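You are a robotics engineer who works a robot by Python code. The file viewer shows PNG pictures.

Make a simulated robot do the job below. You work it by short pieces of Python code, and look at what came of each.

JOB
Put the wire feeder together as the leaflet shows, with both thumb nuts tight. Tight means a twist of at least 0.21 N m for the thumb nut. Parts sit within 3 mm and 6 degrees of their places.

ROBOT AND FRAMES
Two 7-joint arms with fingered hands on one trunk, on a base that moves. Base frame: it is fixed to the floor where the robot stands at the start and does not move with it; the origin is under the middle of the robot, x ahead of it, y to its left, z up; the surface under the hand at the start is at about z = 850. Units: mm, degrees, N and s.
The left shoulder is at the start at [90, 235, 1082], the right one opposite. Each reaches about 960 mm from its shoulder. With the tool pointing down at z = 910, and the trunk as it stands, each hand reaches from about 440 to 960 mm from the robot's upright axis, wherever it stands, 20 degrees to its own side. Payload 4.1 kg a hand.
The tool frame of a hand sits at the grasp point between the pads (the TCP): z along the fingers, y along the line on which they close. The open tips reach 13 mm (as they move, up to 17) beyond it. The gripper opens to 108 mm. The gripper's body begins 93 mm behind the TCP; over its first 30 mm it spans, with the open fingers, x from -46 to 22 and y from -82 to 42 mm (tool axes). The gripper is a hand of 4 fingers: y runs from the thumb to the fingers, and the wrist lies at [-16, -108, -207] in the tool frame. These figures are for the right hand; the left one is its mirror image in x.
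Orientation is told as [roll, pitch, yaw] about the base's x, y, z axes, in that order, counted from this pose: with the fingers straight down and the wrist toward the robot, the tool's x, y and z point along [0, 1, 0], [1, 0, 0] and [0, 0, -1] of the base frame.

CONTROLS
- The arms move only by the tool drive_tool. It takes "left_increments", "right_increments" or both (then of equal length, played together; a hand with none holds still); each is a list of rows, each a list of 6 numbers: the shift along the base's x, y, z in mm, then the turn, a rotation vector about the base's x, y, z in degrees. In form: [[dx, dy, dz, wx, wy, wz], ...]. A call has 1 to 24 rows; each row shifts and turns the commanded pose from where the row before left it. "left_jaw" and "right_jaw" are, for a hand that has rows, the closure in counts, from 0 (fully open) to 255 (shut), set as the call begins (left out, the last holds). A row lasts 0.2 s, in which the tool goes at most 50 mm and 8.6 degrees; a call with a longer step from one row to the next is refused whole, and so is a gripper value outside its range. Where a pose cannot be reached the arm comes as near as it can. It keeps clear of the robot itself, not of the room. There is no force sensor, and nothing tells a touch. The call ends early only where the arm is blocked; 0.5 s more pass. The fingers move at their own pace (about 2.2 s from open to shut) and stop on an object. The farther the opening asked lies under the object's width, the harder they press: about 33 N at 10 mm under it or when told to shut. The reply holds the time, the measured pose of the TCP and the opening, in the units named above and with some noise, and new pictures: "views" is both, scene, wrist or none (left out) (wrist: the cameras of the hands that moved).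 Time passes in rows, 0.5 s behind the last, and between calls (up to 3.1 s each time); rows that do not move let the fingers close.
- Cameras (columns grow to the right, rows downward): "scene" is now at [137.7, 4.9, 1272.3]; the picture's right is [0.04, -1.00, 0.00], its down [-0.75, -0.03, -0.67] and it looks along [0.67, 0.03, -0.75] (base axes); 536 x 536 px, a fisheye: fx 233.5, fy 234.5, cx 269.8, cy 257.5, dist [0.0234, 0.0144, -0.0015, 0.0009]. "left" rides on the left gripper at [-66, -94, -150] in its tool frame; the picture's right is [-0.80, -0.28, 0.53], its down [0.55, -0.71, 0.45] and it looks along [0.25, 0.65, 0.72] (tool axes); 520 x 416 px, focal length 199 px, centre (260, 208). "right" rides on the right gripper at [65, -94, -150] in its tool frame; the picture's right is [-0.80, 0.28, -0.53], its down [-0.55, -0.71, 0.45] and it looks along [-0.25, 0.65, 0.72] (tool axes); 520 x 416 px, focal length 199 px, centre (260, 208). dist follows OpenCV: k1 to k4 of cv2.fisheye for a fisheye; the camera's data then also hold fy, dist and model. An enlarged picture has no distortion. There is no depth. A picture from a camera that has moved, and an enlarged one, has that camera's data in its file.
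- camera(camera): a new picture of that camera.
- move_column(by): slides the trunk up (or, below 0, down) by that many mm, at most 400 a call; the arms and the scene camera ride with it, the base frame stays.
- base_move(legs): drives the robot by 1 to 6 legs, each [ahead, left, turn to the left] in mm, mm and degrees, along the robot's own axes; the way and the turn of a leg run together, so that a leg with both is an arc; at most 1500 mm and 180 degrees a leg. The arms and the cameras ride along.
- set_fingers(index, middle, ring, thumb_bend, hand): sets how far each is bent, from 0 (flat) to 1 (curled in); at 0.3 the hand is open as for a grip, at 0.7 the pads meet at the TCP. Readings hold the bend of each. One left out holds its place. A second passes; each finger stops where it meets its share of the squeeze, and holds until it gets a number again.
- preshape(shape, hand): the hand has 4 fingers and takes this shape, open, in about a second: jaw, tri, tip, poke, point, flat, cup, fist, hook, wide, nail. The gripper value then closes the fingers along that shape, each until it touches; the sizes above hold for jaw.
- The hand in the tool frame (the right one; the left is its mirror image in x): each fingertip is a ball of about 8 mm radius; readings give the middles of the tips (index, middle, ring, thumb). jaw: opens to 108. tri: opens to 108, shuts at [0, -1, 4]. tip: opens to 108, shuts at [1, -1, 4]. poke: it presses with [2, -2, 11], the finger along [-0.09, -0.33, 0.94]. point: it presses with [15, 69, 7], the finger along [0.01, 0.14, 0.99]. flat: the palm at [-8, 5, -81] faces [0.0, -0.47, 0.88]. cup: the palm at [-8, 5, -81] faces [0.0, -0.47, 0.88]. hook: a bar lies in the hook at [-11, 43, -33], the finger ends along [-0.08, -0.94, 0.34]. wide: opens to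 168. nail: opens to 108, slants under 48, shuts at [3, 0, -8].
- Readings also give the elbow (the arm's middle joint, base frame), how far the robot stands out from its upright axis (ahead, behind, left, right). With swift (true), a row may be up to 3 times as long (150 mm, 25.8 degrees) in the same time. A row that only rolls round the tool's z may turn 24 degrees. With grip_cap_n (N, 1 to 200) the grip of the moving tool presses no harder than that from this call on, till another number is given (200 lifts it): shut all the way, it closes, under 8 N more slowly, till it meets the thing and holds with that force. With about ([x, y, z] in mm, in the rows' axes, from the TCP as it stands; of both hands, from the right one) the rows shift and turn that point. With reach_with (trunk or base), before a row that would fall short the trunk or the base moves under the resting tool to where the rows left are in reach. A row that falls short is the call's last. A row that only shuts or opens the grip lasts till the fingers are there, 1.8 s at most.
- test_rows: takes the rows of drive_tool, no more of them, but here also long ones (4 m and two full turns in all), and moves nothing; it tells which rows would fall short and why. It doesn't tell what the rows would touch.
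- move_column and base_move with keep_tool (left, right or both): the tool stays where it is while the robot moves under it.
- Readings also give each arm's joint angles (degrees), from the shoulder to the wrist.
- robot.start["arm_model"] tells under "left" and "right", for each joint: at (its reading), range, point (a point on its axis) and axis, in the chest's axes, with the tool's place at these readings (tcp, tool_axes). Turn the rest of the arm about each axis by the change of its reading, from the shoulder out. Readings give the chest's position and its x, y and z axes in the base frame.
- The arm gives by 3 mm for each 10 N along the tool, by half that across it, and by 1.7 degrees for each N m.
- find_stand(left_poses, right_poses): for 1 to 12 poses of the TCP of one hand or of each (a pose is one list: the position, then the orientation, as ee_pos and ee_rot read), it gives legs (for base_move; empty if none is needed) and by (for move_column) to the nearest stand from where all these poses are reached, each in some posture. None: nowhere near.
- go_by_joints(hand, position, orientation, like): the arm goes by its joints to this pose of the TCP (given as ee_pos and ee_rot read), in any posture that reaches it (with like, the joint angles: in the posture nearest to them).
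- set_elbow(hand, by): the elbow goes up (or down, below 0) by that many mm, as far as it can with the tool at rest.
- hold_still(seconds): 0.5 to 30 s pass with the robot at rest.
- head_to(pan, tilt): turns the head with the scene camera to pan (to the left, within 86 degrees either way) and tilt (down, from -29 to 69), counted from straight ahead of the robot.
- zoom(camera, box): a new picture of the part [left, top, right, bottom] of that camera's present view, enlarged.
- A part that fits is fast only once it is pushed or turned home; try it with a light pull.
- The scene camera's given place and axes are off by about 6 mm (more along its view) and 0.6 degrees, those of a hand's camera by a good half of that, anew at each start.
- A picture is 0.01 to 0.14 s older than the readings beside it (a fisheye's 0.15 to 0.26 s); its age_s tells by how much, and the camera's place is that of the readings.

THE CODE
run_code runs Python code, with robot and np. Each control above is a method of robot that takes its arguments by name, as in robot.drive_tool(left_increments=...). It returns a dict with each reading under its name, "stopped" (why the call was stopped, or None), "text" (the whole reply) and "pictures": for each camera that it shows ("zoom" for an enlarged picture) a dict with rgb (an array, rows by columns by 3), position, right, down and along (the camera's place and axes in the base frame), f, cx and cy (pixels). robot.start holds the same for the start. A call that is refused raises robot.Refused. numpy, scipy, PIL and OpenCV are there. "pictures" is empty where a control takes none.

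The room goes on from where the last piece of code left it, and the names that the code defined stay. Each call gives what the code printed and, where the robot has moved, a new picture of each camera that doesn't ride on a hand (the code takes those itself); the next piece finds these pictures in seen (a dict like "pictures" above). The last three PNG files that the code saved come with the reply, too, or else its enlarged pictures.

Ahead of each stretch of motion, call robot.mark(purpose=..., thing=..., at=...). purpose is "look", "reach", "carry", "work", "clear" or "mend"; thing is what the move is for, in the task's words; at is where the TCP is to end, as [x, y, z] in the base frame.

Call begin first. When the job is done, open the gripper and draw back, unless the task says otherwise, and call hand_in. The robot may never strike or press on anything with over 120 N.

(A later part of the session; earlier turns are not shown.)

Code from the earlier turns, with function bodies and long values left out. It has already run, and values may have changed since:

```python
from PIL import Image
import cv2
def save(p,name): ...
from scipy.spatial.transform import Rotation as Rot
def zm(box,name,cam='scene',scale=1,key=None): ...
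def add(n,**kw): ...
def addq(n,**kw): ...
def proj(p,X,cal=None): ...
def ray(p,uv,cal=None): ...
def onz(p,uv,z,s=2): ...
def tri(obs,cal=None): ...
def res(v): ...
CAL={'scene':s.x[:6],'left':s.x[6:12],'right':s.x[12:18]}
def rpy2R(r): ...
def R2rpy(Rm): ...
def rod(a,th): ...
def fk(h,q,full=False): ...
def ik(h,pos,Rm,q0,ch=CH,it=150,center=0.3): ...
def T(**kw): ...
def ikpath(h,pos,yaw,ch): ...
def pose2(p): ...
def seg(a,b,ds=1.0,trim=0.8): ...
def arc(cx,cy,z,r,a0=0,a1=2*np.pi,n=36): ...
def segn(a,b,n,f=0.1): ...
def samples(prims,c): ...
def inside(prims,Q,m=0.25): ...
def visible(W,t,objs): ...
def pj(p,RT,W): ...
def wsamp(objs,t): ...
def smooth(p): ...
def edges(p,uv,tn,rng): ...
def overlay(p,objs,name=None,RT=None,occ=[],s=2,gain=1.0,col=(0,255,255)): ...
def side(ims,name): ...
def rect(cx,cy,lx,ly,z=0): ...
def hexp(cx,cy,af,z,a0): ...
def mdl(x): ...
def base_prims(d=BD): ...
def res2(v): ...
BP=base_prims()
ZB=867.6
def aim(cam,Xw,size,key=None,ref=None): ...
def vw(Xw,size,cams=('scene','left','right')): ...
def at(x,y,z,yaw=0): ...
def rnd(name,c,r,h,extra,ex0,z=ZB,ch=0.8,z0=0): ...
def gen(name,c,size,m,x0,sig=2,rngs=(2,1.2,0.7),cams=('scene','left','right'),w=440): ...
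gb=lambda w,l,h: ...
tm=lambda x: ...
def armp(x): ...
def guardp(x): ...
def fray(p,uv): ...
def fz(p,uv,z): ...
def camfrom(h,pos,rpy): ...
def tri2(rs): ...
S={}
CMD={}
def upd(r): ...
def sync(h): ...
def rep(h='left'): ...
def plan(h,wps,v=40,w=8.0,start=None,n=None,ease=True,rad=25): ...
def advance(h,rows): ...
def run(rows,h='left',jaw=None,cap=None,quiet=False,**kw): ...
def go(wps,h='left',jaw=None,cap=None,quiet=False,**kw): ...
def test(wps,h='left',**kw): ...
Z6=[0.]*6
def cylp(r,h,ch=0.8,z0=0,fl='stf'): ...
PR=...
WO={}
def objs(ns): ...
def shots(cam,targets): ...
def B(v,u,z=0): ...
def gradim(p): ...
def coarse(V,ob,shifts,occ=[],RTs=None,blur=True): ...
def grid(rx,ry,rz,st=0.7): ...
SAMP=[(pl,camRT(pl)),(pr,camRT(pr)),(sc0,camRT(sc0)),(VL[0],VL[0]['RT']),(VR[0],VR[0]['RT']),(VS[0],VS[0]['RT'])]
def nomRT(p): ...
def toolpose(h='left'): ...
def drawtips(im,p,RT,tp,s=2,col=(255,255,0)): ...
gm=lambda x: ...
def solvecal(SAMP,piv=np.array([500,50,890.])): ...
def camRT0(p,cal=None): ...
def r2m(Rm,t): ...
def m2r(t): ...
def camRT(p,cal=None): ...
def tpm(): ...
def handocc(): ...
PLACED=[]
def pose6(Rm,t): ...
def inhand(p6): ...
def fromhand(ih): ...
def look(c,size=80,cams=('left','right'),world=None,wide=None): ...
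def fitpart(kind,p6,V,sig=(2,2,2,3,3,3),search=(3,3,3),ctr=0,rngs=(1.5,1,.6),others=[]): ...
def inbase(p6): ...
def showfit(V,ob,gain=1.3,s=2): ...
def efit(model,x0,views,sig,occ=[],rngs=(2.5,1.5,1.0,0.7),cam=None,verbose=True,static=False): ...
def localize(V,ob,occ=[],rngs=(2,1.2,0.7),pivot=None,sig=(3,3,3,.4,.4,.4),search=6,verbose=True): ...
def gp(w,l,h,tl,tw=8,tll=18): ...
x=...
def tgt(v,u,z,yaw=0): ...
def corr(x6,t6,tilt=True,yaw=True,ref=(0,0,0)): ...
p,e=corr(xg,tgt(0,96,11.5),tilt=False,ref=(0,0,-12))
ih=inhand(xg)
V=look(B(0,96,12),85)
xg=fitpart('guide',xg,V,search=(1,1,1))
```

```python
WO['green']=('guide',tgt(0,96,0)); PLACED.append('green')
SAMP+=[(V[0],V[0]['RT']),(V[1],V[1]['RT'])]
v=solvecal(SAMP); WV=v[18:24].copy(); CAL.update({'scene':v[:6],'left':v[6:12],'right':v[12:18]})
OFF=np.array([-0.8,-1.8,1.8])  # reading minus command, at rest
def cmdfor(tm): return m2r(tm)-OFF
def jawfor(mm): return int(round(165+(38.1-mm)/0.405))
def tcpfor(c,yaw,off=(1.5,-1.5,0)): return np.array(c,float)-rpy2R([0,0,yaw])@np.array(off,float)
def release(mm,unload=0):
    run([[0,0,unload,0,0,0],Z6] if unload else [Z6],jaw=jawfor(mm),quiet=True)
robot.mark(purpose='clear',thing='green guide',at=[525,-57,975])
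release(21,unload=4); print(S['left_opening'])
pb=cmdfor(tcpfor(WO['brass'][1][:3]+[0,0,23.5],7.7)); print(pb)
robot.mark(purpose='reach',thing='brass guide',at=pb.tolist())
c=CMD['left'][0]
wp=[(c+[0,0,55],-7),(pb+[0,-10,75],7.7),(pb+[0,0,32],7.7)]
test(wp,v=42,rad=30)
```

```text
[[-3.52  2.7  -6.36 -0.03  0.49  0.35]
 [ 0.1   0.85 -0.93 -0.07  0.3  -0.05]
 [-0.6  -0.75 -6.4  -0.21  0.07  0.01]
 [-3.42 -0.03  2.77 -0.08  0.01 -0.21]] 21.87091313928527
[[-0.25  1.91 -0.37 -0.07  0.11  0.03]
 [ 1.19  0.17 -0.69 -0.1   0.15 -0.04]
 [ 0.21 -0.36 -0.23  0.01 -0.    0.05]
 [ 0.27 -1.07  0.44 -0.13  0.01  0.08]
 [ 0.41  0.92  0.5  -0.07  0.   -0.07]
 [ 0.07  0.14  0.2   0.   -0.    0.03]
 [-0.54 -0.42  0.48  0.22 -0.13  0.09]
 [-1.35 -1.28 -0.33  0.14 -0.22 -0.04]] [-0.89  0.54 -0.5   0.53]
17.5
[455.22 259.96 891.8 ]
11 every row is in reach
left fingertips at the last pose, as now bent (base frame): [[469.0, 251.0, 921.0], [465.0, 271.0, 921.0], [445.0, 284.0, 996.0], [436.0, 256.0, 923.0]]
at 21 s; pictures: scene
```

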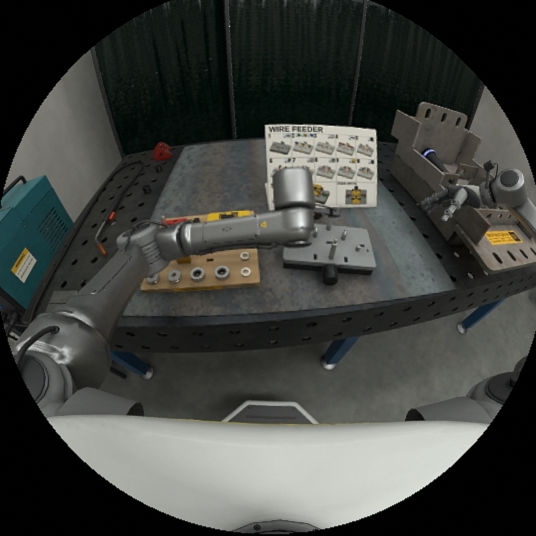

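```python
go(wp,v=42,rad=30)
def HEget():
    Rt,tt=toolpose(); p=robot.camera(camera='left')['pictures']['left']; p['cam']='left'; Rc,tc=camRT0(p); return Rt.T@Rc,Rt.T@(tc-tt)
HE=HEget()
def tcpcam(RT): Rt=RT[0]@HE[0].T; return Rt,RT[1]-Rt@HE[1]
def onboard(): return [n for n in WO if n not in PLACED and n!='base']
def precheck(name,off,yaw,dz,size=90,wide=260,refit=True,show=True):
    """hand camera over the part: returns the commanded grasp position"""
    c=WO[name][1][:3]; V=shots('left',[(c+[0,0,12],size),(c,wide)]); occ=handocc()
    x=localize(V,objs(onboard()+(['base'] if c[1]<100 else [])),occ=occ,pivot=c,search=4,sig=(2,2,1.5,.25,.25,.25),rngs=(1.5,1,.6))
    Rt,tt=tcpcam(V[0]['RT']); print('   corr',x,'tcp by camera',tt,R2rpy(Rt),'by reading',tpm()[1])
    p6=WO[name][1]
    if refit:
        y=efit(lambda y:[(PR[WO[name][0]],pose2(p6+[y[0],y[1],0,0,0,y[2]]))],[0,0,0],V[:1],[1,1,1.5],occ=occ+objs(['board']),rngs=(1.2,.7)); print('   part shift',y); p6=p6+[y[0],y[1],0,0,0,0]
    if show: side([overlay(p,objs(onboard()),s=1,occ=occ,gain=1.2) for p in V],'z1.png')
    tt[2]=(tt[2]+tpm()[1][2]-0.5)/2
    precheck.V=V
    return CMD['left'][0]+tcpfor(p6[:3]+[0,0,dz],yaw,off)-tt
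pb2=precheck('brass',(1.2,-1.5,0),7.7,23.5); print(pb,pb2)
```

```text
t=23.8 pos [454.4 258.4 925. ] rot [0.4 0.2 7.6] open 20.3 | off cmd [-0.82 -1.56  1.2 ] [ 0.37  0.25 -0.1 ]
   fit: ['47pts med 0.11', '365pts med 0.11']
   corr [-0.06 -0.67 -0.41 -0.31 -0.17 -0.  ] tcp by camera [456.84 257.86 922.09] [0.14 0.05 7.8 ] by reading [457.07 258.24 922.5 ]
   fit: ['45pts med 0.07']
   part shift [-0.    0.15  0.61]
[455.22 259.96 891.8 ] [455.44 260.58 892.86]
at 24 s; pictures: scene, z1.png
```

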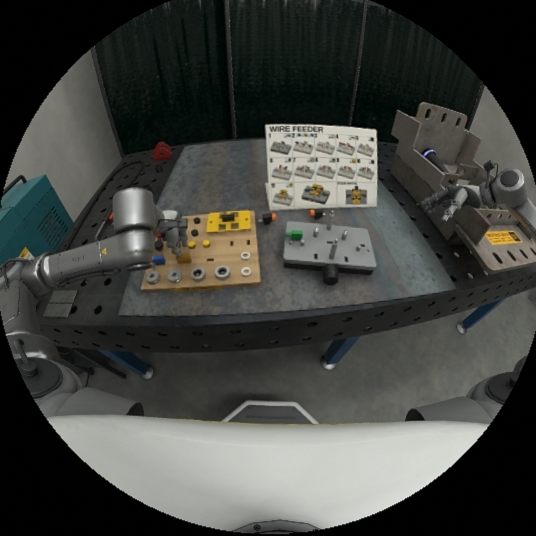

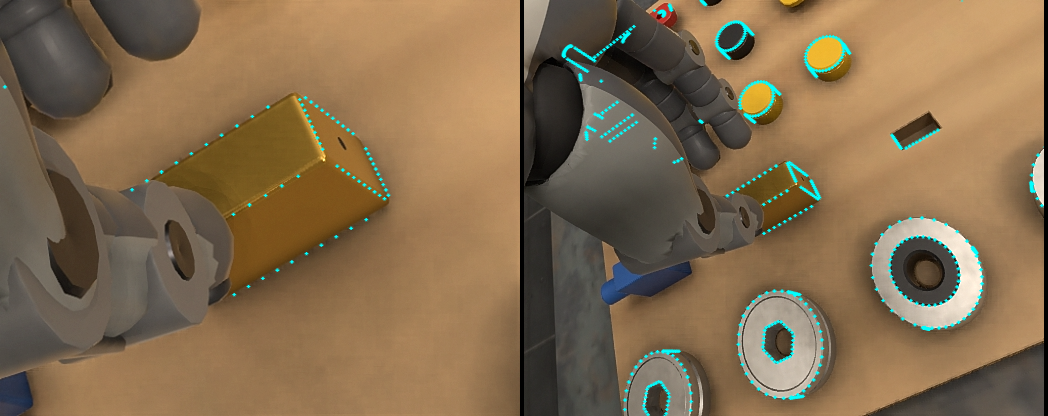

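```python
p=look.all['right'][1]; Rt,tt=tcpcam(look.all['left'][0]['RT'])
im=overlay(p,[],gain=1.5)
def gridxy(im,p,Rt,tt,x=0,ys=range(-70,71,10),zs=range(-110,21,10),s=2):
    for y in ys:
        for z in zs:
            u=pj(p,p['RT'],(tt+Rt@[x,y,z])[None])[0]*s; cv2.circle(im,(int(u[0]),int(u[1])),2,(255,255,0),-1)
            if y%20==0 and z%20==0: cv2.putText(im,f'{y},{z}',(int(u[0])+3,int(u[1])-3),cv2.FONT_HERSHEY_SIMPLEX,0.4,(0,255,255),1)
    return im
Image.fromarray(gridxy(im,p,Rt,tt)).save('z1.png')
```

```text
at 24 s; pictures: z1.png
```

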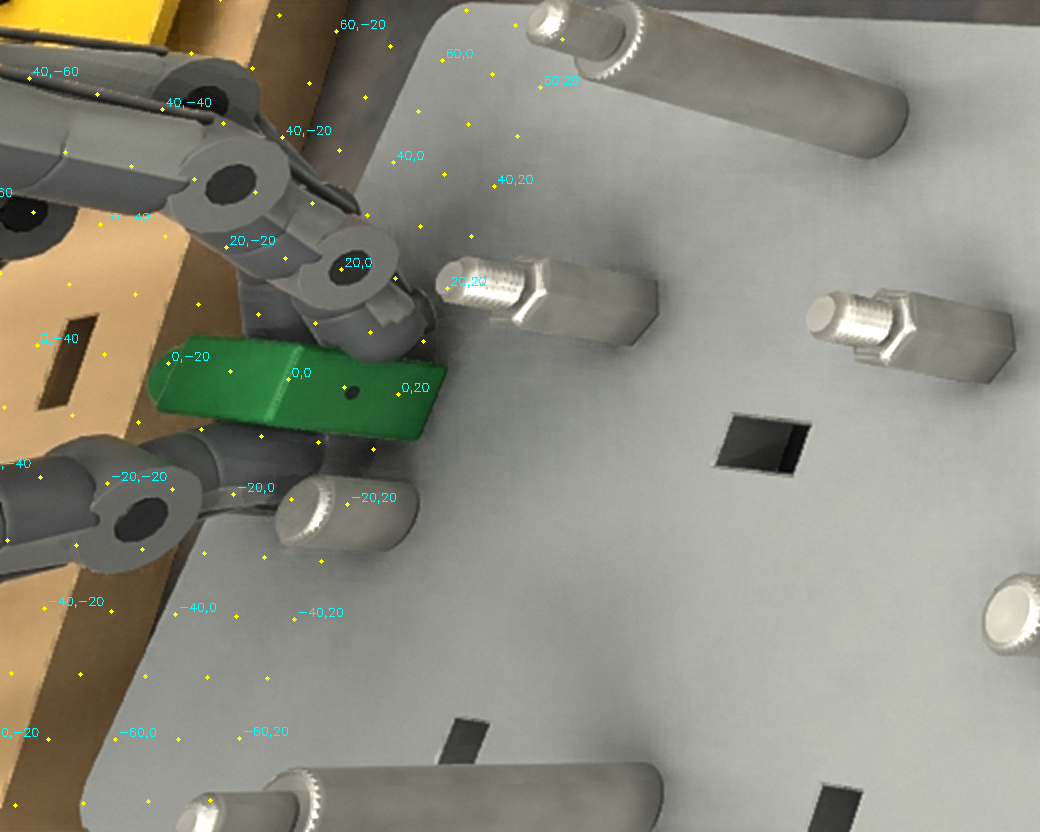

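```python
def ontool(p,uv,x,Rt,tt,s=2):
    Rm,t=p['RT']; d=Rm@np.array([(uv[0]/s-p['cx'])/p['f'],(uv[1]/s-p['cy'])/p['f'],1]); o=Rt.T@(t-tt); d=Rt.T@d; return o+d*(x-o[0])/d[0]
pL=look.all['left'][0]
def tri_t(*obs):
    rs=[]
    for p,uv in obs:
        Rm,t=p['RT']; rs.append((t,Rm@np.array([(uv[0]/2-p['cx'])/p['f'],(uv[1]/2-p['cy'])/p['f'],1])))
    return Rt.T@(tri2(rs)-tt)
print('index DIP',tri_t((p,(349,267)),(pL,(537,12))),'thumb IP',tri_t((p,(140,519)),(pL,(566,527))))
for n,uv,x in [('idx PIP',(230,184),-19),('idx PIP back',(240,138),-19),('idx DIP back',(385,232),-18),('nail',(432,322),-9),('mid PIP',(208,100),2),('ring PIP',(25,212),20),('thumb IP back',(120,572),-11),('thumb prox back',(0,580),-8),('idx back',(0,65),-10)]: print(n,ontool(p,uv,x,Rt,tt))
```

```text
index DIP [-17.    20.06  -9.74] thumb IP [ -8.1  -24.52 -17.61]
idx PIP [-19.    29.72 -35.76]
idx PIP back [-19.    37.21 -37.71]
idx DIP back [-18.    27.18  -7.6 ]
nail [-9.   13.6  13.78]
mid PIP [  2.    43.34 -32.97]
ring PIP [ 20.    20.08 -40.36]
thumb IP back [-11.   -32.58 -18.53]
thumb prox back [ -8.   -35.11 -33.  ]
idx back [-10.    40.4  -69.71]
at 24 s; pictures: none, as the robot has not moved
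```

```python
def handocc():
    t=np.array(S['left_fingertips']); o=[]
    for i in (0,1,2):
        if t[i][2]>-25: o+=[('caps',t[i],t[i]+[0,9,-14],8.4),('caps',t[i]+[0,9,-14],t[i]+[-1,21,-39],10),('caps',t[i]+[-1,21,-39],[t[i][0]*1.2,28,-90],10.5)]
    th=t[3]; o+=[('caps',th,th+[0,-10.5,-20],9.2),('caps',th+[0,-10.5,-20],th+[2,-18,-52],11.5),('caps',th+[2,-18,-52],[-3,-38,-95],19),('caps',[15,-5,-95],[15,-70,-170],36)]
    return [(o,tpm())]
go([(pb2+[0,0,16],7.7),(pb2,7.7)],jaw=jawfor(26),v=14)
run([Z6],jaw=255,cap=20); print(S['left_fingertips'])
ih=inhand(WO['brass'][1]); print(ih[1]); WO.pop('brass')
def hover(t6,ih,dz,yaw):
    return cmdfor(t6[:3]+[0,0,dz]-rpy2R([0,0,yaw])@ih[1])
ph=hover(tgt(0,0,0),ih,17,-4.6)
robot.mark(purpose='carry',thing='brass guide',at=(ph-[0,0,17]).tolist())
c=CMD['left'][0]
rows=plan('left',[(c+[0,0,18],7.7)],v=9,ease=False); st=(c+[0,0,18],CMD['left'][1])
rows+=plan('left',[([c[0],c[1],975],7.7),([ph[0],ph[1]+60,990],-4.6),([ph[0],ph[1],985],-4.6),(ph,-4.6)],v=42,start=st,rad=35)
print(len(rows)); run(rows); print(S['left_fingertips'])
V=look(B(0,0,20),90); xg=fitpart('brass',fromhand(ih),V); print(inbase(xg),inhand(xg)[1],ih[1]); showfit(V,[(PR['brass'],pose2(xg))],s=2)
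```

```text
t=24.8 pos [452.8 258.9 895.5] rot [0.4 0.3 7.6] open 23.5 | off cmd [-2.64 -1.68  2.64] [ 0.36  0.35 -0.1 ]
t=25.9 pos [452.7 259.  895.4] rot [0.4 0.2 7.6] open 9.6 | off cmd [-2.74 -1.58  2.54] [ 0.37  0.25 -0.1 ]
[[-9.1, 10.9, 3.8], [9.4, 10.9, 4.2], [26.7, -6.3, -61.7], [0.3, -14.2, 2.7]]
[ 0.24  0.18 25.3 ]
17
t=30.0 pos [ 511.9 -152.5  941.5] rot [ 0.4  0.1 -4.8] open 6.5 | off cmd [-3.58 -2.97  2.4 ] [ 0.41  0.07 -0.2 ]
[[-9.8, 11.4, 3.4], [10.4, 10.3, 4.4], [27.5, -4.0, -72.0], [0.3, -14.2, 2.7]]
   left cam corr [-1.03  0.25  0.41 -0.34  0.14  0.03]
   right cam corr [-0.01  0.61 -0.72 -0.16  0.23  0.03]
   fit: ['52pts med 0.04', '51pts med 0.11']
   sd [0.1  0.1  0.14 0.22 0.29 0.3 ]
[-4.14 -0.92 18.85 -1.04 -0.22  2.51] [ 0.52 -1.24 24.05] [ 0.24  0.18 25.3 ]
at 30 s; pictures: scene, z1.png, z2.png
```

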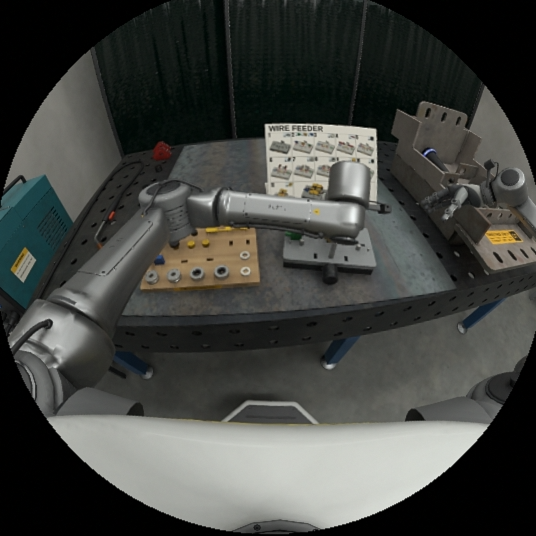

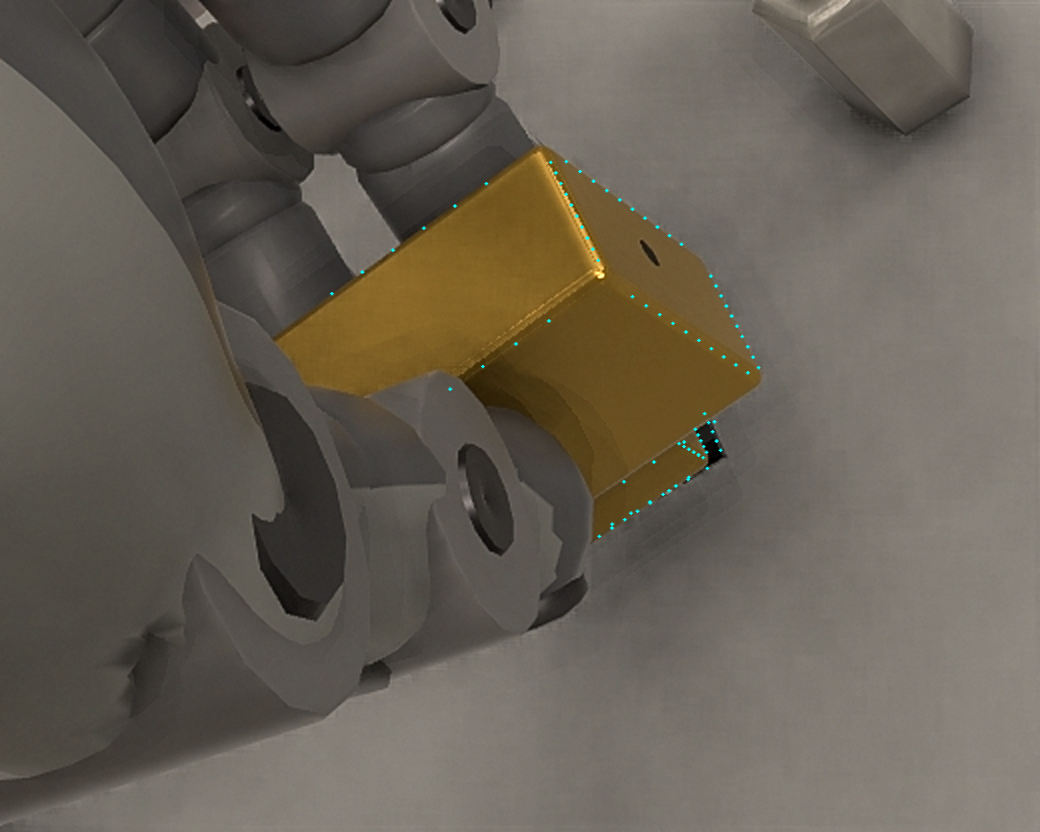

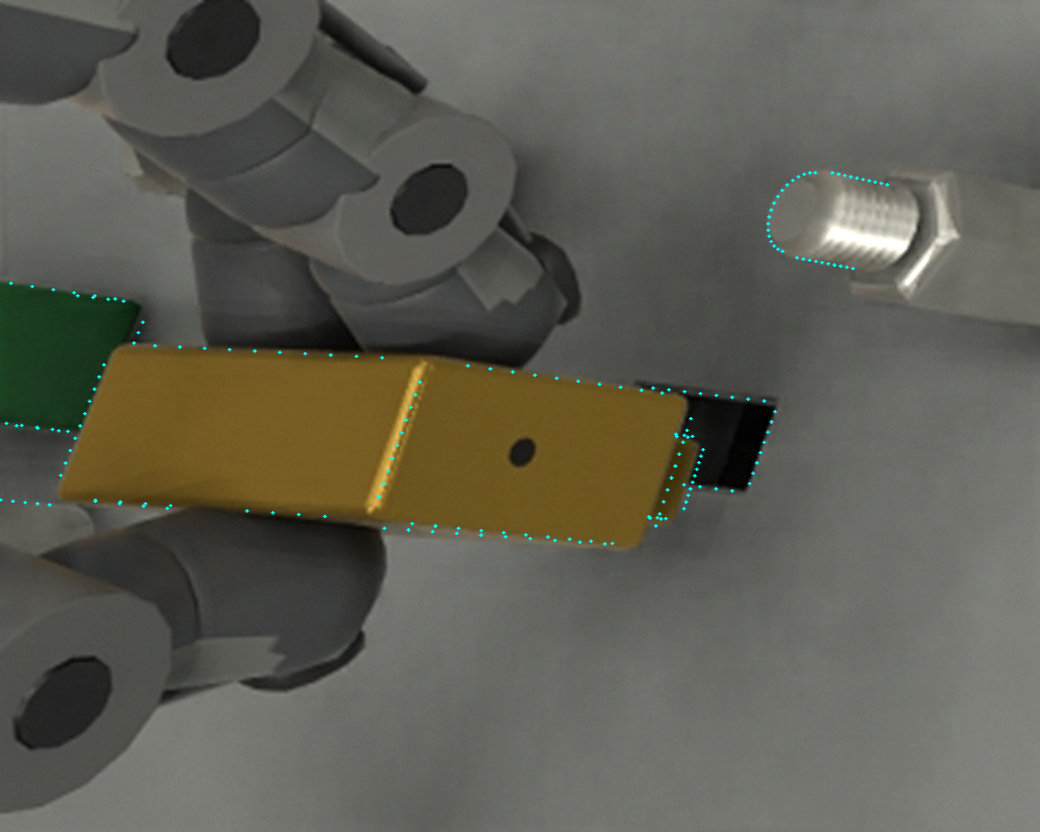

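```python
x=efit(lambda x:[(gp(*x[6:]),pose2(x[:6]))],np.r_[xg,13.6,39.6,28,11.8,7.7,17.9],V,[2,2,2,3,3,3,.3,.5,.3,.3,.2,.2],occ=handocc(),rngs=(1.5,1,.6)); print(x[6:],inbase(x[:6]))
PR['brass']=gp(*x[6:]); xg=x[:6]; ih=inhand(xg)
p,e=corr(xg,tgt(0,0,13.5),tilt=False,ref=(0,0,-12)); print(p,e)
go([(p+[0,0,2],e),(p,e)],v=4,rad=1)
V=look(B(0,0,18),90); xg=fitpart('brass',fromhand(ih),V,search=(1.5,1.5,1.5)); print(inbase(xg),inhand(xg)[1],ih[1]); showfit(V,[(PR['brass'],pose2(xg))],s=2)
```

```text
fit: ['49pts med 0.07', '77pts med 0.08']
[13.7  39.34 27.65 11.77  7.72 17.88] [-4.3  -1.09 19.4  -1.11  0.3   2.77]
[ 519.91 -148.62  933.2 ] [ 0.    0.   -7.37]
t=31.1 pos [ 517.2 -150.5  934. ] rot [ 0.2  0.2 -7.3] open 6.6 | off cmd [-2.71 -1.88  0.8 ] [0.22 0.17 0.07]
   left cam corr [-0.99 -0.32 -0.68 -0.38  0.18 -0.1 ]
   right cam corr [-0.02  0.55 -0.65 -0.22  0.23  0.03]
   fit: ['58pts med 0.06', '76pts med 0.07']
   sd [0.1  0.1  0.13 0.2  0.25 0.25]
[ 0.89  0.95 11.96 -1.46  0.86 -0.16] [-0.03 -1.29 23.44] [ 0.35 -1.41 23.5 ]
at 31 s; pictures: scene, z1.png, z2.png
```

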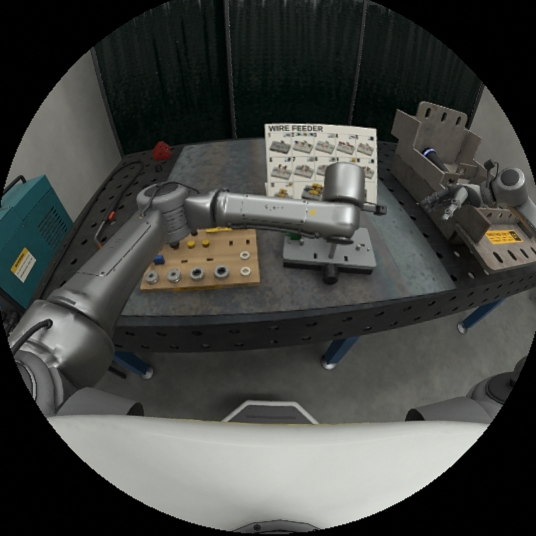

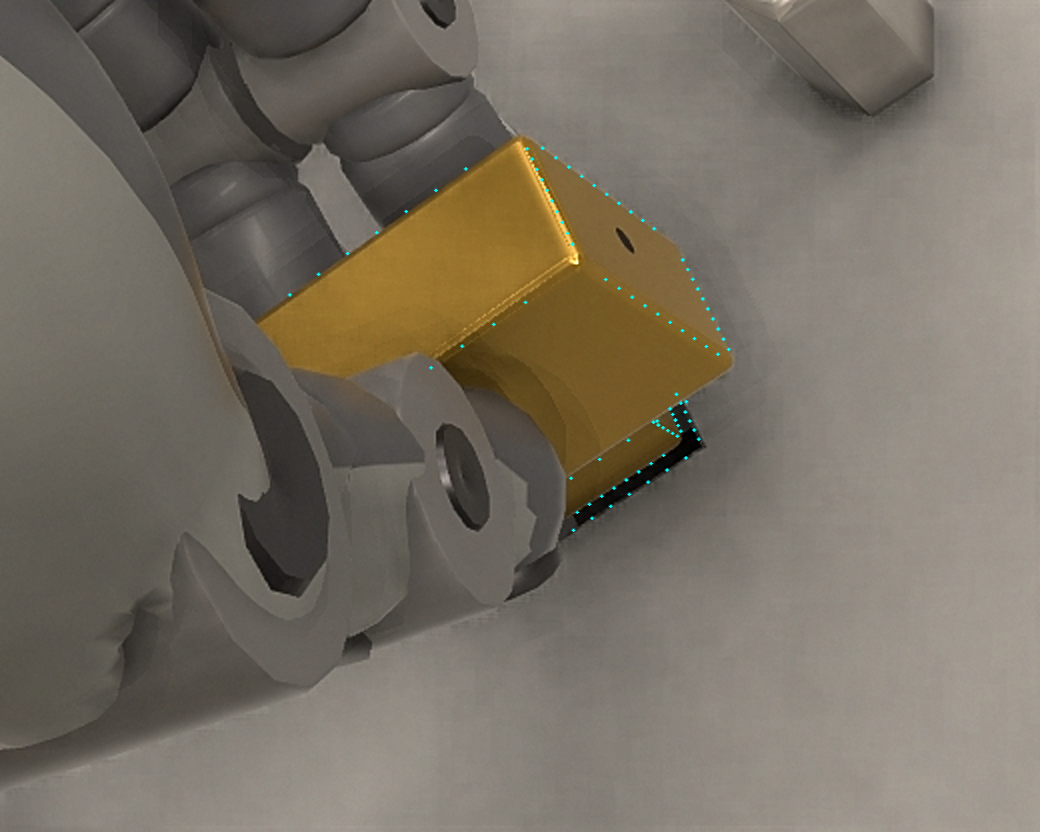

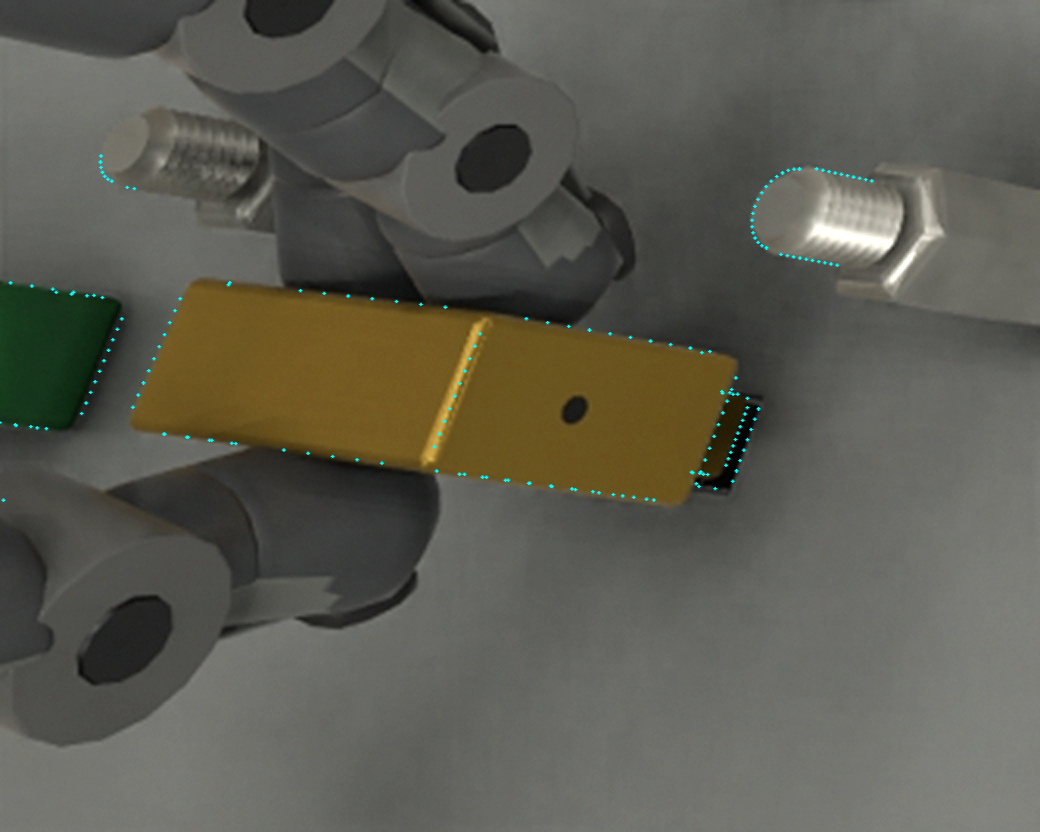

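```python
ih=inhand(xg)
p,e=corr(xg,tgt(0,0,12),tilt=True,ref=(0,0,-12)); print(p-CMD['left'][0],e)
rows=plan('left',[(p,e)])+[[0,0,-2,0,0,0],[0,0,-3,0,0,0],[0,0,-4,0,0,0],[0,0,-3.5,0,0,0],Z6]
run(rows)
V=look(B(0,0,14),90); xg=fitpart('brass',fromhand(ih),V,search=(1,1,4)); print(inbase(xg),inhand(xg)[1],ih[1]); showfit(V,[(PR['brass'],pose2(xg))],s=1)
```

```text
[-1.36 -1.44  0.05] [ 1.5  -0.79 -7.23]
t=32.8 pos [ 517.4 -150.6  923.5] rot [ 1.7 -0.9 -7.2] open 6.6 | off cmd [-1.14 -0.54  2.76] [ 0.19 -0.13  0.03]
   left cam corr [-0.84 -0.63 -1.26 -0.43  0.16  0.02]
   right cam corr [-0.07  0.8  -0.72 -0.02  0.22  0.02]
   fit: ['36pts med 0.06', '47pts med 0.06']
   sd [0.15 0.13 0.15 0.26 0.41 0.33]
[ 0.03  0.33  0.6  -0.78  0.94  0.17] [-1.26 -2.8  24.23] [-0.03 -1.29 23.44]
at 33 s; pictures: scene, z1.png, z2.png
```

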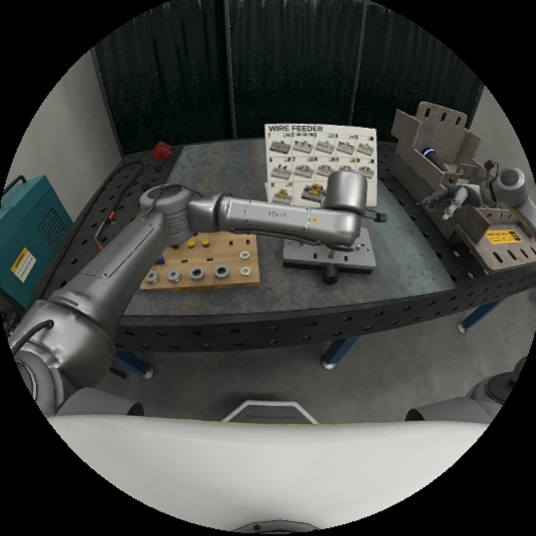

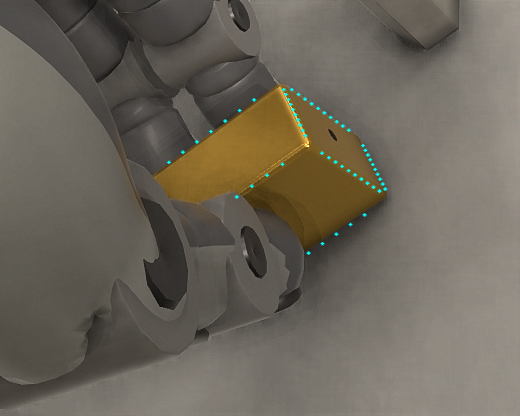

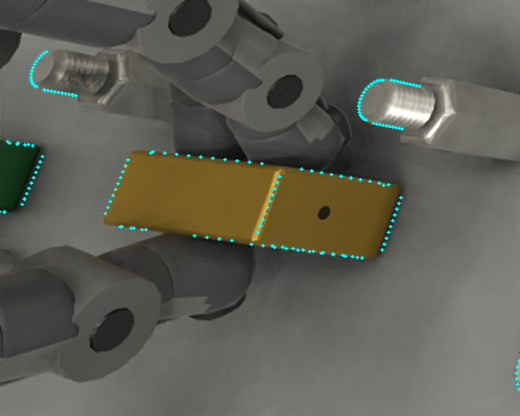

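```python
robot.mark(purpose='work',thing='brass guide',at=list(S['left_ee_pos']))
run([[0,0,-3.5,0,0,0],Z6])
WO['brass']=('brass',tgt(0,0,0)); PLACED.append('brass')
robot.mark(purpose='clear',thing='brass guide',at=[517,-150,990])
release(21,unload=4.5); print(S['left_opening'])
OFF=np.array([-1.5,-1.8,1.8])
pb=cmdfor(tcpfor(WO['blue'][1][:3]+[0,0,24],-172.3,(1.2,-1.3,0))); print(pb)
robot.mark(purpose='reach',thing='blue guide',at=pb.tolist())
c=CMD['left'][0]
wp=[(c+[0,0,75],-7),((500,60,1010),-70),(pb+[0,-5,90],-165),(pb+[0,0,32],-172.3)]
test(wp,v=42,w=8.3,rad=30)
run(plan('left',wp,v=42,w=8.3,rad=30)+[Z6])
PR['blue']=PR['guide']+[('caps',(0,15,16),(0,27,16),6.8)]; WO['blue']=('blue',WO['blue'][1])
pb2=precheck('blue',(1.2,-1.3,0),-172.3,24); print(pb,pb2)
```

```text
t=33.7 pos [ 517.7 -151.8  922.2] rot [ 1.7 -1.  -7.2] open 6.8 | off cmd [-0.84 -1.74  4.96] [ 0.18 -0.23  0.04]
13.6
[442.95 336.51 892.2 ]
23 every row is in reach
left fingertips at the last pose, as now bent (base frame): [[426.0, 342.0, 921.0], [432.0, 323.0, 921.0], [450.0, 309.0, 995.0], [461.0, 336.0, 921.0]]
t=39.9 pos [441.3 333.3 926.6] rot [   0.2    0.  -172.3] open 21.6 | off cmd [-1.65 -3.21  2.4 ] [-0.2  -0.03  0.  ]
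   fit: ['33pts med 0.08', '180pts med 0.10']
   corr [-0.53  1.84 -0.9   0.23 -0.15 -0.06] tcp by camera [445.3  336.28 923.93] [  -0.19    0.29 -172.2 ] by reading [443.7  333.09 924.2 ]
   fit: ['32pts med 0.13']
   part shift [-0.41 -0.    0.28]
[442.95 336.51 892.2 ] [441.09 334.77 891.99]
at 40 s; pictures: scene, z1.png
```

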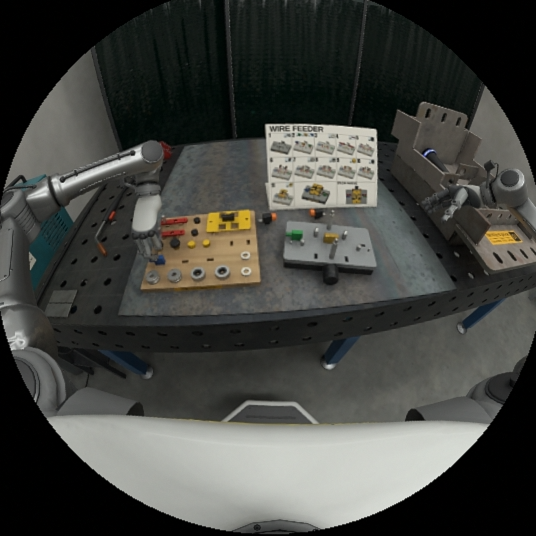

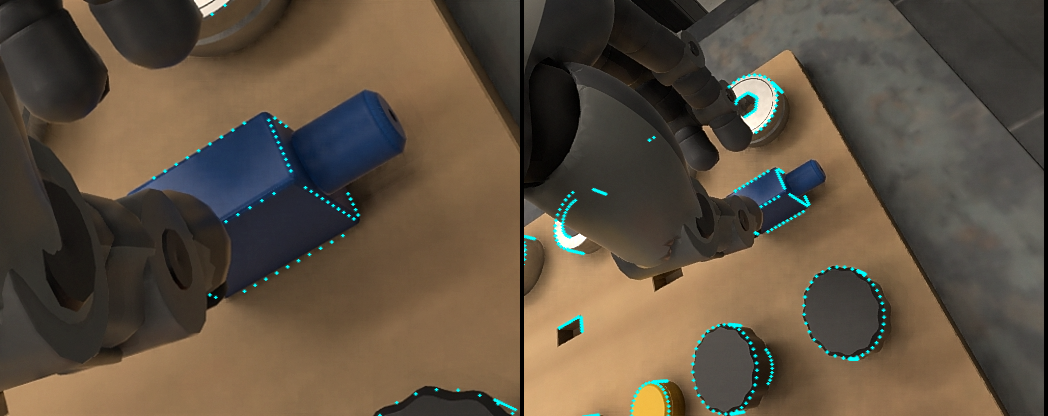

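```python
def grasp(p,yaw,mm,cap=20,v=14):
    c=CMD['left'][0]; go([([p[0],p[1],(c[2]+p[2])/2],yaw),(p,yaw)],jaw=jawfor(mm),v=v,rad=5,quiet=True)
    run([Z6],jaw=255,cap=cap); print(S['left_fingertips'])
def carry(wp,lift=18,**kw):
    c=CMD['left'][0]; rows=[[0,0,lift*.35,0,0,0],[0,0,lift*.65,0,0,0]]
    rows+=plan('left',wp,start=(c+[0,0,lift],CMD['left'][1]),**{'v':42,'w':8.3,'rad':35,**kw})+[Z6]
    print('rows',len(rows)); run(rows); print(S['left_fingertips'])
grasp(pb2,-172.3,26)
ih=(rpy2R([0,0,-172.3]).T@pose2(WO['blue'][1])[0],np.array([1.2,-1.5,24])); WO.pop('blue')
OFF=np.array([-2,-1.8,1.8])
ph=hover(tgt(0,-96,0),ih,17,-6.6)
robot.mark(purpose='carry',thing='blue guide',at=(ph-[0,0,17]).tolist())
c=CMD['left'][0]
carry([([c[0]+5,c[1]-5,975],-166),([505,0,1030],-70),([ph[0],ph[1]+30,1020],-15),([ph[0],ph[1],985],-6.6),(ph,-6.6)])
V=look(B(0,-96,20),90); xg=fitpart('blue',fromhand(ih),V); print(inbase(xg),inhand(xg)[1],ih[1]); showfit(V,[(PR['blue'],pose2(xg))],s=2)
```

```text
t=42.4 pos [440.7 333.9 894.2] rot [   0.2    0.1 -172.3] open 9.1 | off cmd [-0.39 -0.87  2.21] [-0.18 -0.13 -0.  ]
[[-9.3, 11.9, 4.1], [9.4, 11.2, 4.7], [27.0, -7.0, -63.5], [-0.2, -12.8, 3.2]]
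rows 26
t=48.6 pos [ 509.1 -247.5  937.8] rot [ 0.2  0.1 -6.7] open 7.4 | off cmd [-1.14 -1.15 -0.13] [ 0.21  0.08 -0.1 ]
[[-10.0, 10.7, 3.7], [9.2, 9.9, 3.5], [27.0, -3.8, -71.4], [0.0, -14.3, 3.3]]
   left cam corr [-0.72  0.06 -0.48 -0.43  0.05 -0.07]
   right cam corr [ 0.07  0.87 -0.75 -0.1   0.2  -0.01]
   fit: ['37pts med 0.06', '40pts med 0.09']
   sd [0.15 0.15 0.2  0.27 0.33 0.44]
[ -0.78 -94.63  15.93   0.38  -1.82 178.62] [ 1.69 -3.06 23.15] [ 1.2 -1.5 24. ]
at 49 s; pictures: scene, z1.png, z2.png
```

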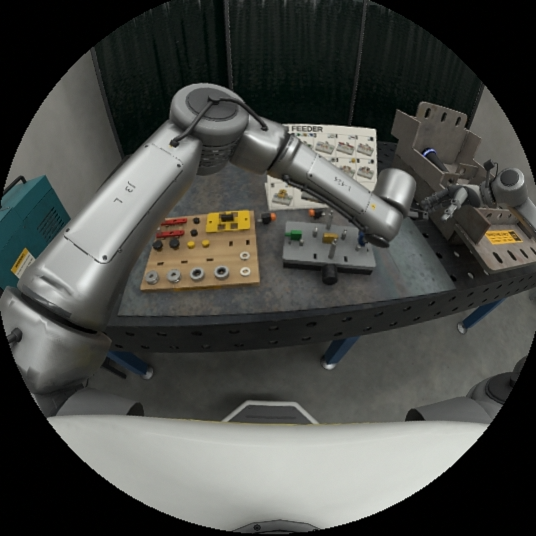

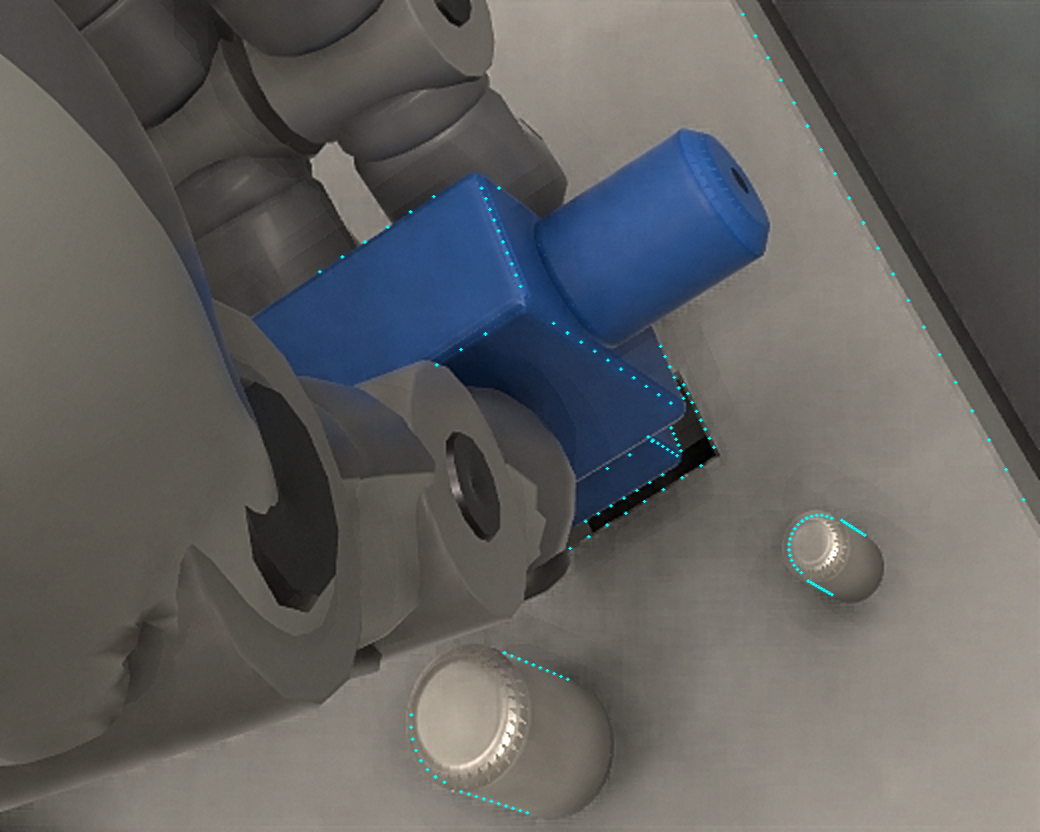

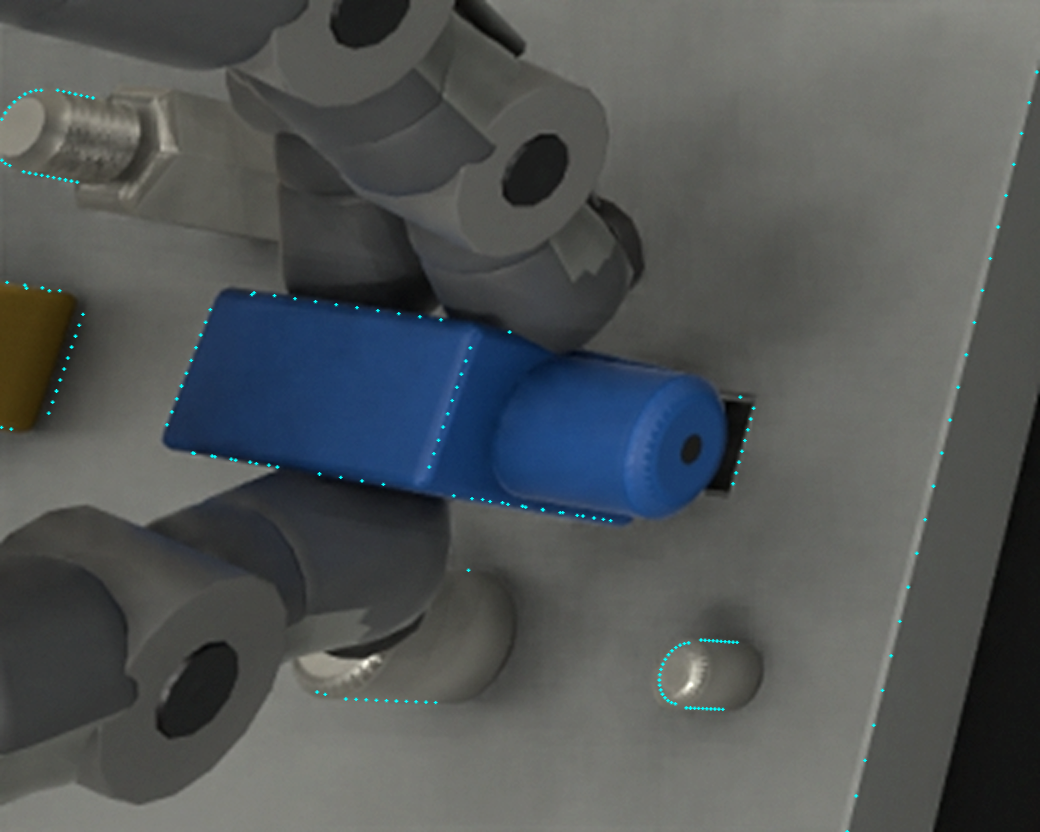

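```python
def step(kind,t6,ref=(0,0,0),c=None,tilt=True,yaw=True,size=90,cams=('left','right'),s=1,search=(1.5,1.5,1.5),v=4,sig=(2,2,2,3,3,3)):
    global xg,ih,V
    ih=inhand(xg); p,e=corr(xg,t6,tilt=tilt,yaw=yaw,ref=ref); print('move',p-CMD['left'][0],e)
    go([(p,e)],v=v,w=3)
    meas(kind,c if c is not None else t6[:3]+[0,0,8],size,cams,s,search,sig)
def meas(kind,c,size=90,cams=('left','right'),s=1,search=(1.5,1.5,1.5),sig=(2,2,2,3,3,3)):
    global xg,V
    V=look(c,size,cams); xg=fitpart(kind,fromhand(ih),V,search=search,sig=sig); print('in base',inbase(xg),'in hand',inhand(xg)[1],'was',ih[1]); showfit(V,[(PR[kind],pose2(xg))],s=s)
step('blue',tgt(0,-96,13.2,180),ref=(0,0,-12))
```

```text
move [-0.03 -1.45 -2.66] [ 0.4  -1.82 -5.23]
t=49.3 pos [ 508.  -250.2  936. ] rot [ 0.6 -1.8 -5.3] open 7.4 | off cmd [-2.21 -2.41  0.73] [ 0.2   0.   -0.06]
   left cam corr [-1.11 -0.75 -0.77 -0.41  0.09 -0.13]
   right cam corr [-0.05  0.84 -0.76 -0.1   0.16 -0.04]
   fit: ['42pts med 0.16', '54pts med 0.05']
   sd [0.11 0.15 0.21 0.26 0.29 0.36]
in base [   0.02  -97.41   14.89    0.53   -0.47 -179.69] in hand [ 1.63 -2.09 22.34] was [ 1.69 -3.06 23.15]
at 49 s; pictures: scene, z1.png, z2.png
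```

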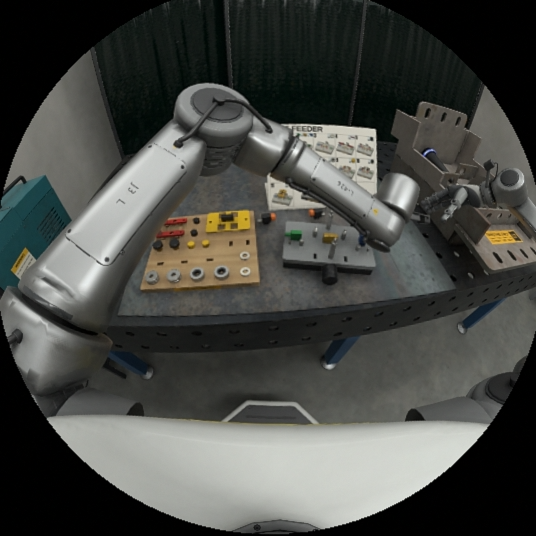

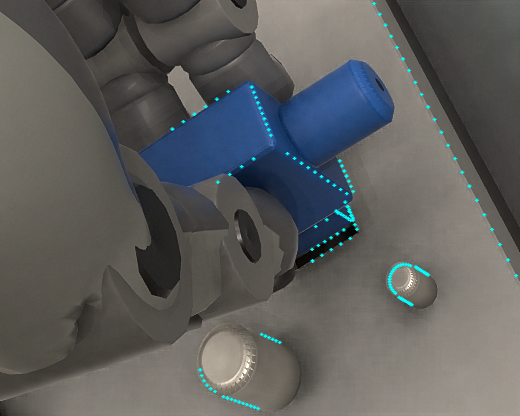

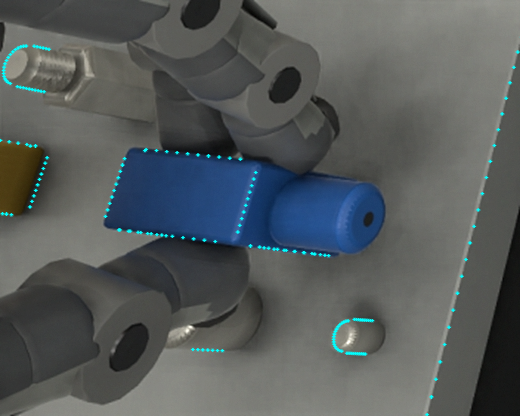

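```python
def hcyl(y0,y1,z,r,ch=1.2):
    # nozzle along local y: two side lines are added per view
    return ('hcyl',y0,y1,z,r)
_samples=samples
def samples(prims,c):
    a=[q for q in prims if q[0]!='hcyl']; o=[_samples(a,c)] if any(q[0] in('circ','line','poly','cyl','box') for q in a) else []
    for q in prims:
        if q[0]=='hcyl':
            _,y0,y1,z,r=q; an=np.arctan2(c[2]-z,c[0]); h=np.arccos(r/np.hypot(c[2]-z,c[0]))
            for sg in (1,-1): o.append(segn((r*np.cos(an+sg*h),y0,z+r*np.sin(an+sg*h)),(r*np.cos(an+sg*h),y1,z+r*np.sin(an+sg*h)),10))
    return np.vstack([a for a,b in o]),np.vstack([b for a,b in o])
PR['blue']=PR['guide']+[('caps',(0,15,17),(0,26,17),6.2),('hcyl',16,30,17,6.5)]
m=lambda x:[(PR['guide']+[('caps',(0,15,x[6]),(0,26,x[6]),6.2),('hcyl',16,29,x[6],x[7])],pose2(x[:6]))]
for st in (xg,fromhand(ih)):
    x=efit(m,np.r_[st,17,6.5],V,[2,2,2,3,3,3,2,.5],occ=handocc(),rngs=(2,1.5,1,.6)); print(inbase(x[:6]),x[6:],efit.sd)
showfit(V,m(x),s=2)
```

```text
fit: ['42pts med 0.13', '56pts med 0.06']
[   0.03  -97.36   14.85    0.52   -0.49 -179.76] [16.09  6.02] [0.11 0.15 0.21 0.27 0.28 0.31 0.62 0.2 ]
   fit: ['35pts med 0.12', '53pts med 0.04']
[   0.03  -97.35   14.8     0.54   -0.5  -179.65] [16.58  6.24] [0.11 0.17 0.21 0.29 0.3  0.35 0.9  0.33]
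at 49 s; pictures: z1.png, z2.png
```

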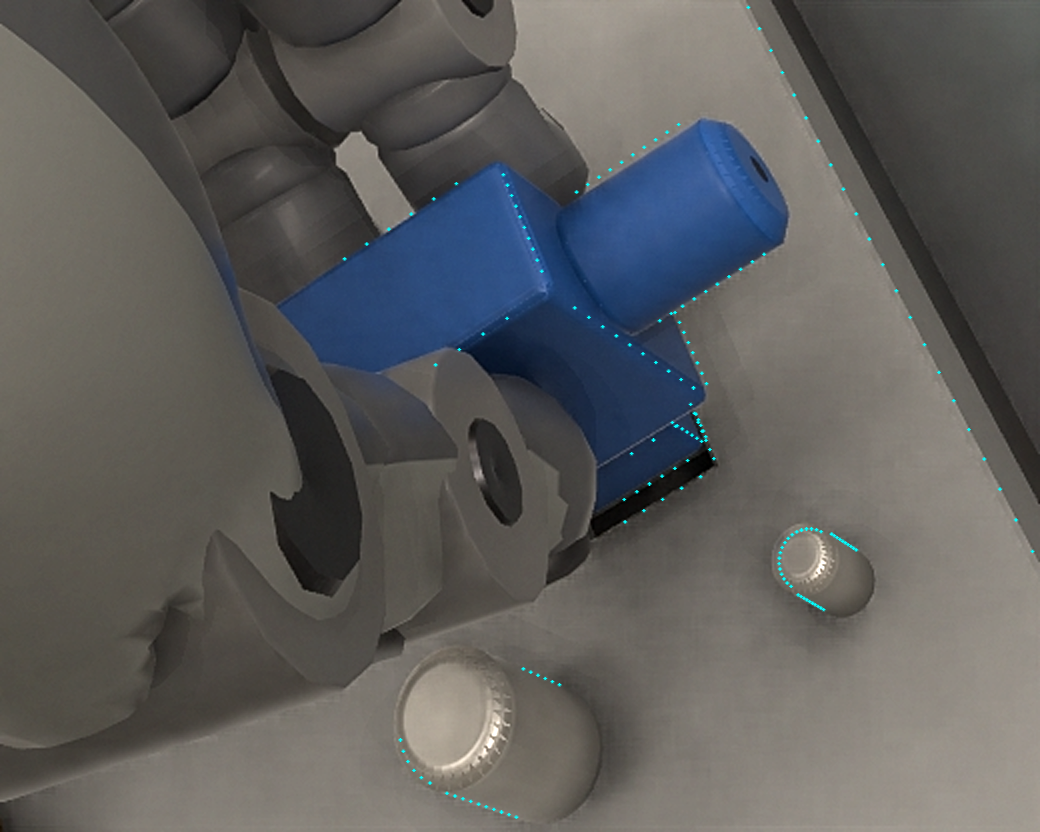

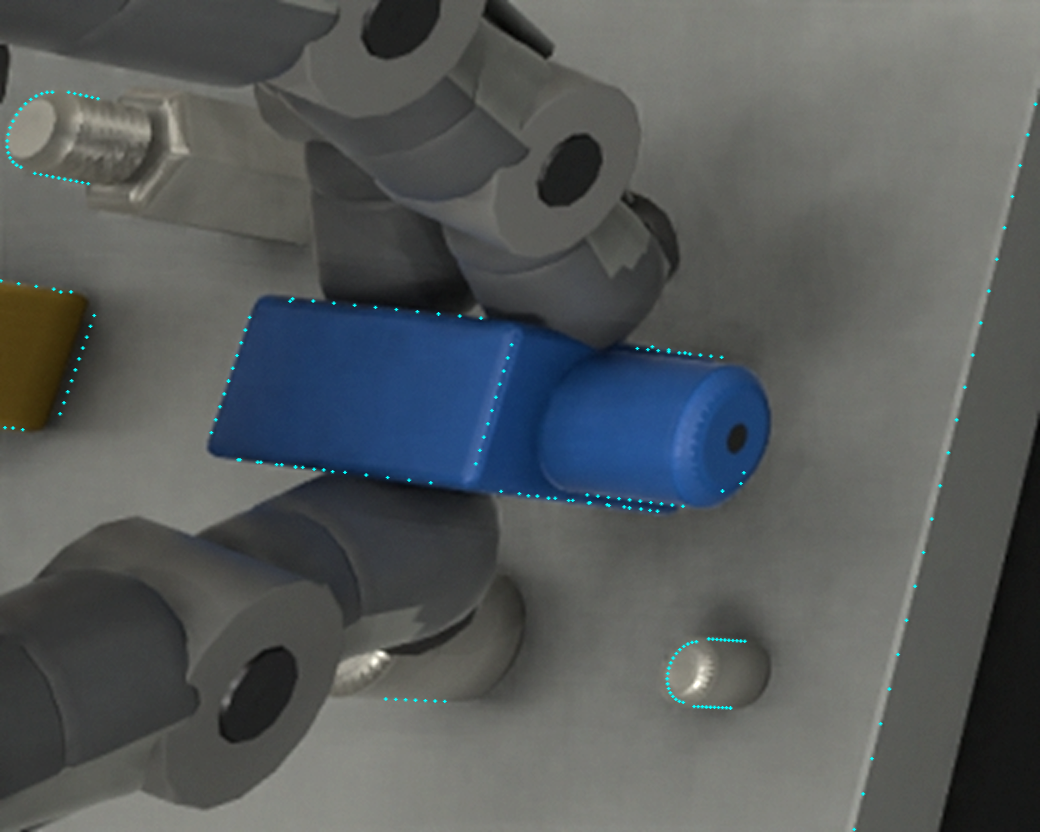

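```python
PR['blue']=PR['guide']+[('caps',(0,15,16),(0,26,16),5.8),('hcyl',16,29,16,6.0)]
xg=x[:6]; ih=inhand(xg); p,e=corr(xg,tgt(0.2,-96,13,180),tilt=False,yaw=False,ref=(0,0,-12)); e=R2rpy(CMD['left'][1]); print(p-CMD['left'][0])
run(plan('left',[(p,e)])+[[0,0,-1.5,0,0,0],[0,0,-2,0,0,0],[0,0,-2,0,0,0]])
meas('blue',B(0,-96,15),search=(1.5,1.5,2.5))
```

```text
[ 0.39  1.43 -1.8 ]
t=50.7 pos [ 510.3 -247.6  927.8] rot [ 0.5 -1.8 -5.3] open 7.5 | off cmd [-0.31 -1.24 -0.17] [ 0.1   0.01 -0.06]
   left cam corr [ 0.37  0.08 -0.33 -0.36 -0.03 -0.09]
   right cam corr [-0.04  0.79 -0.75 -0.1   0.16 -0.01]
   fit: ['43pts med 0.12', '71pts med 0.04']
   sd [0.14 0.18 0.18 0.34 0.36 0.23]
in base [   0.68  -95.86    6.85    0.55   -0.3  -179.53] in hand [ 0.41 -3.49 22.12] was [ 1.69 -2.09 22.44]
at 51 s; pictures: scene, z1.png, z2.png
```

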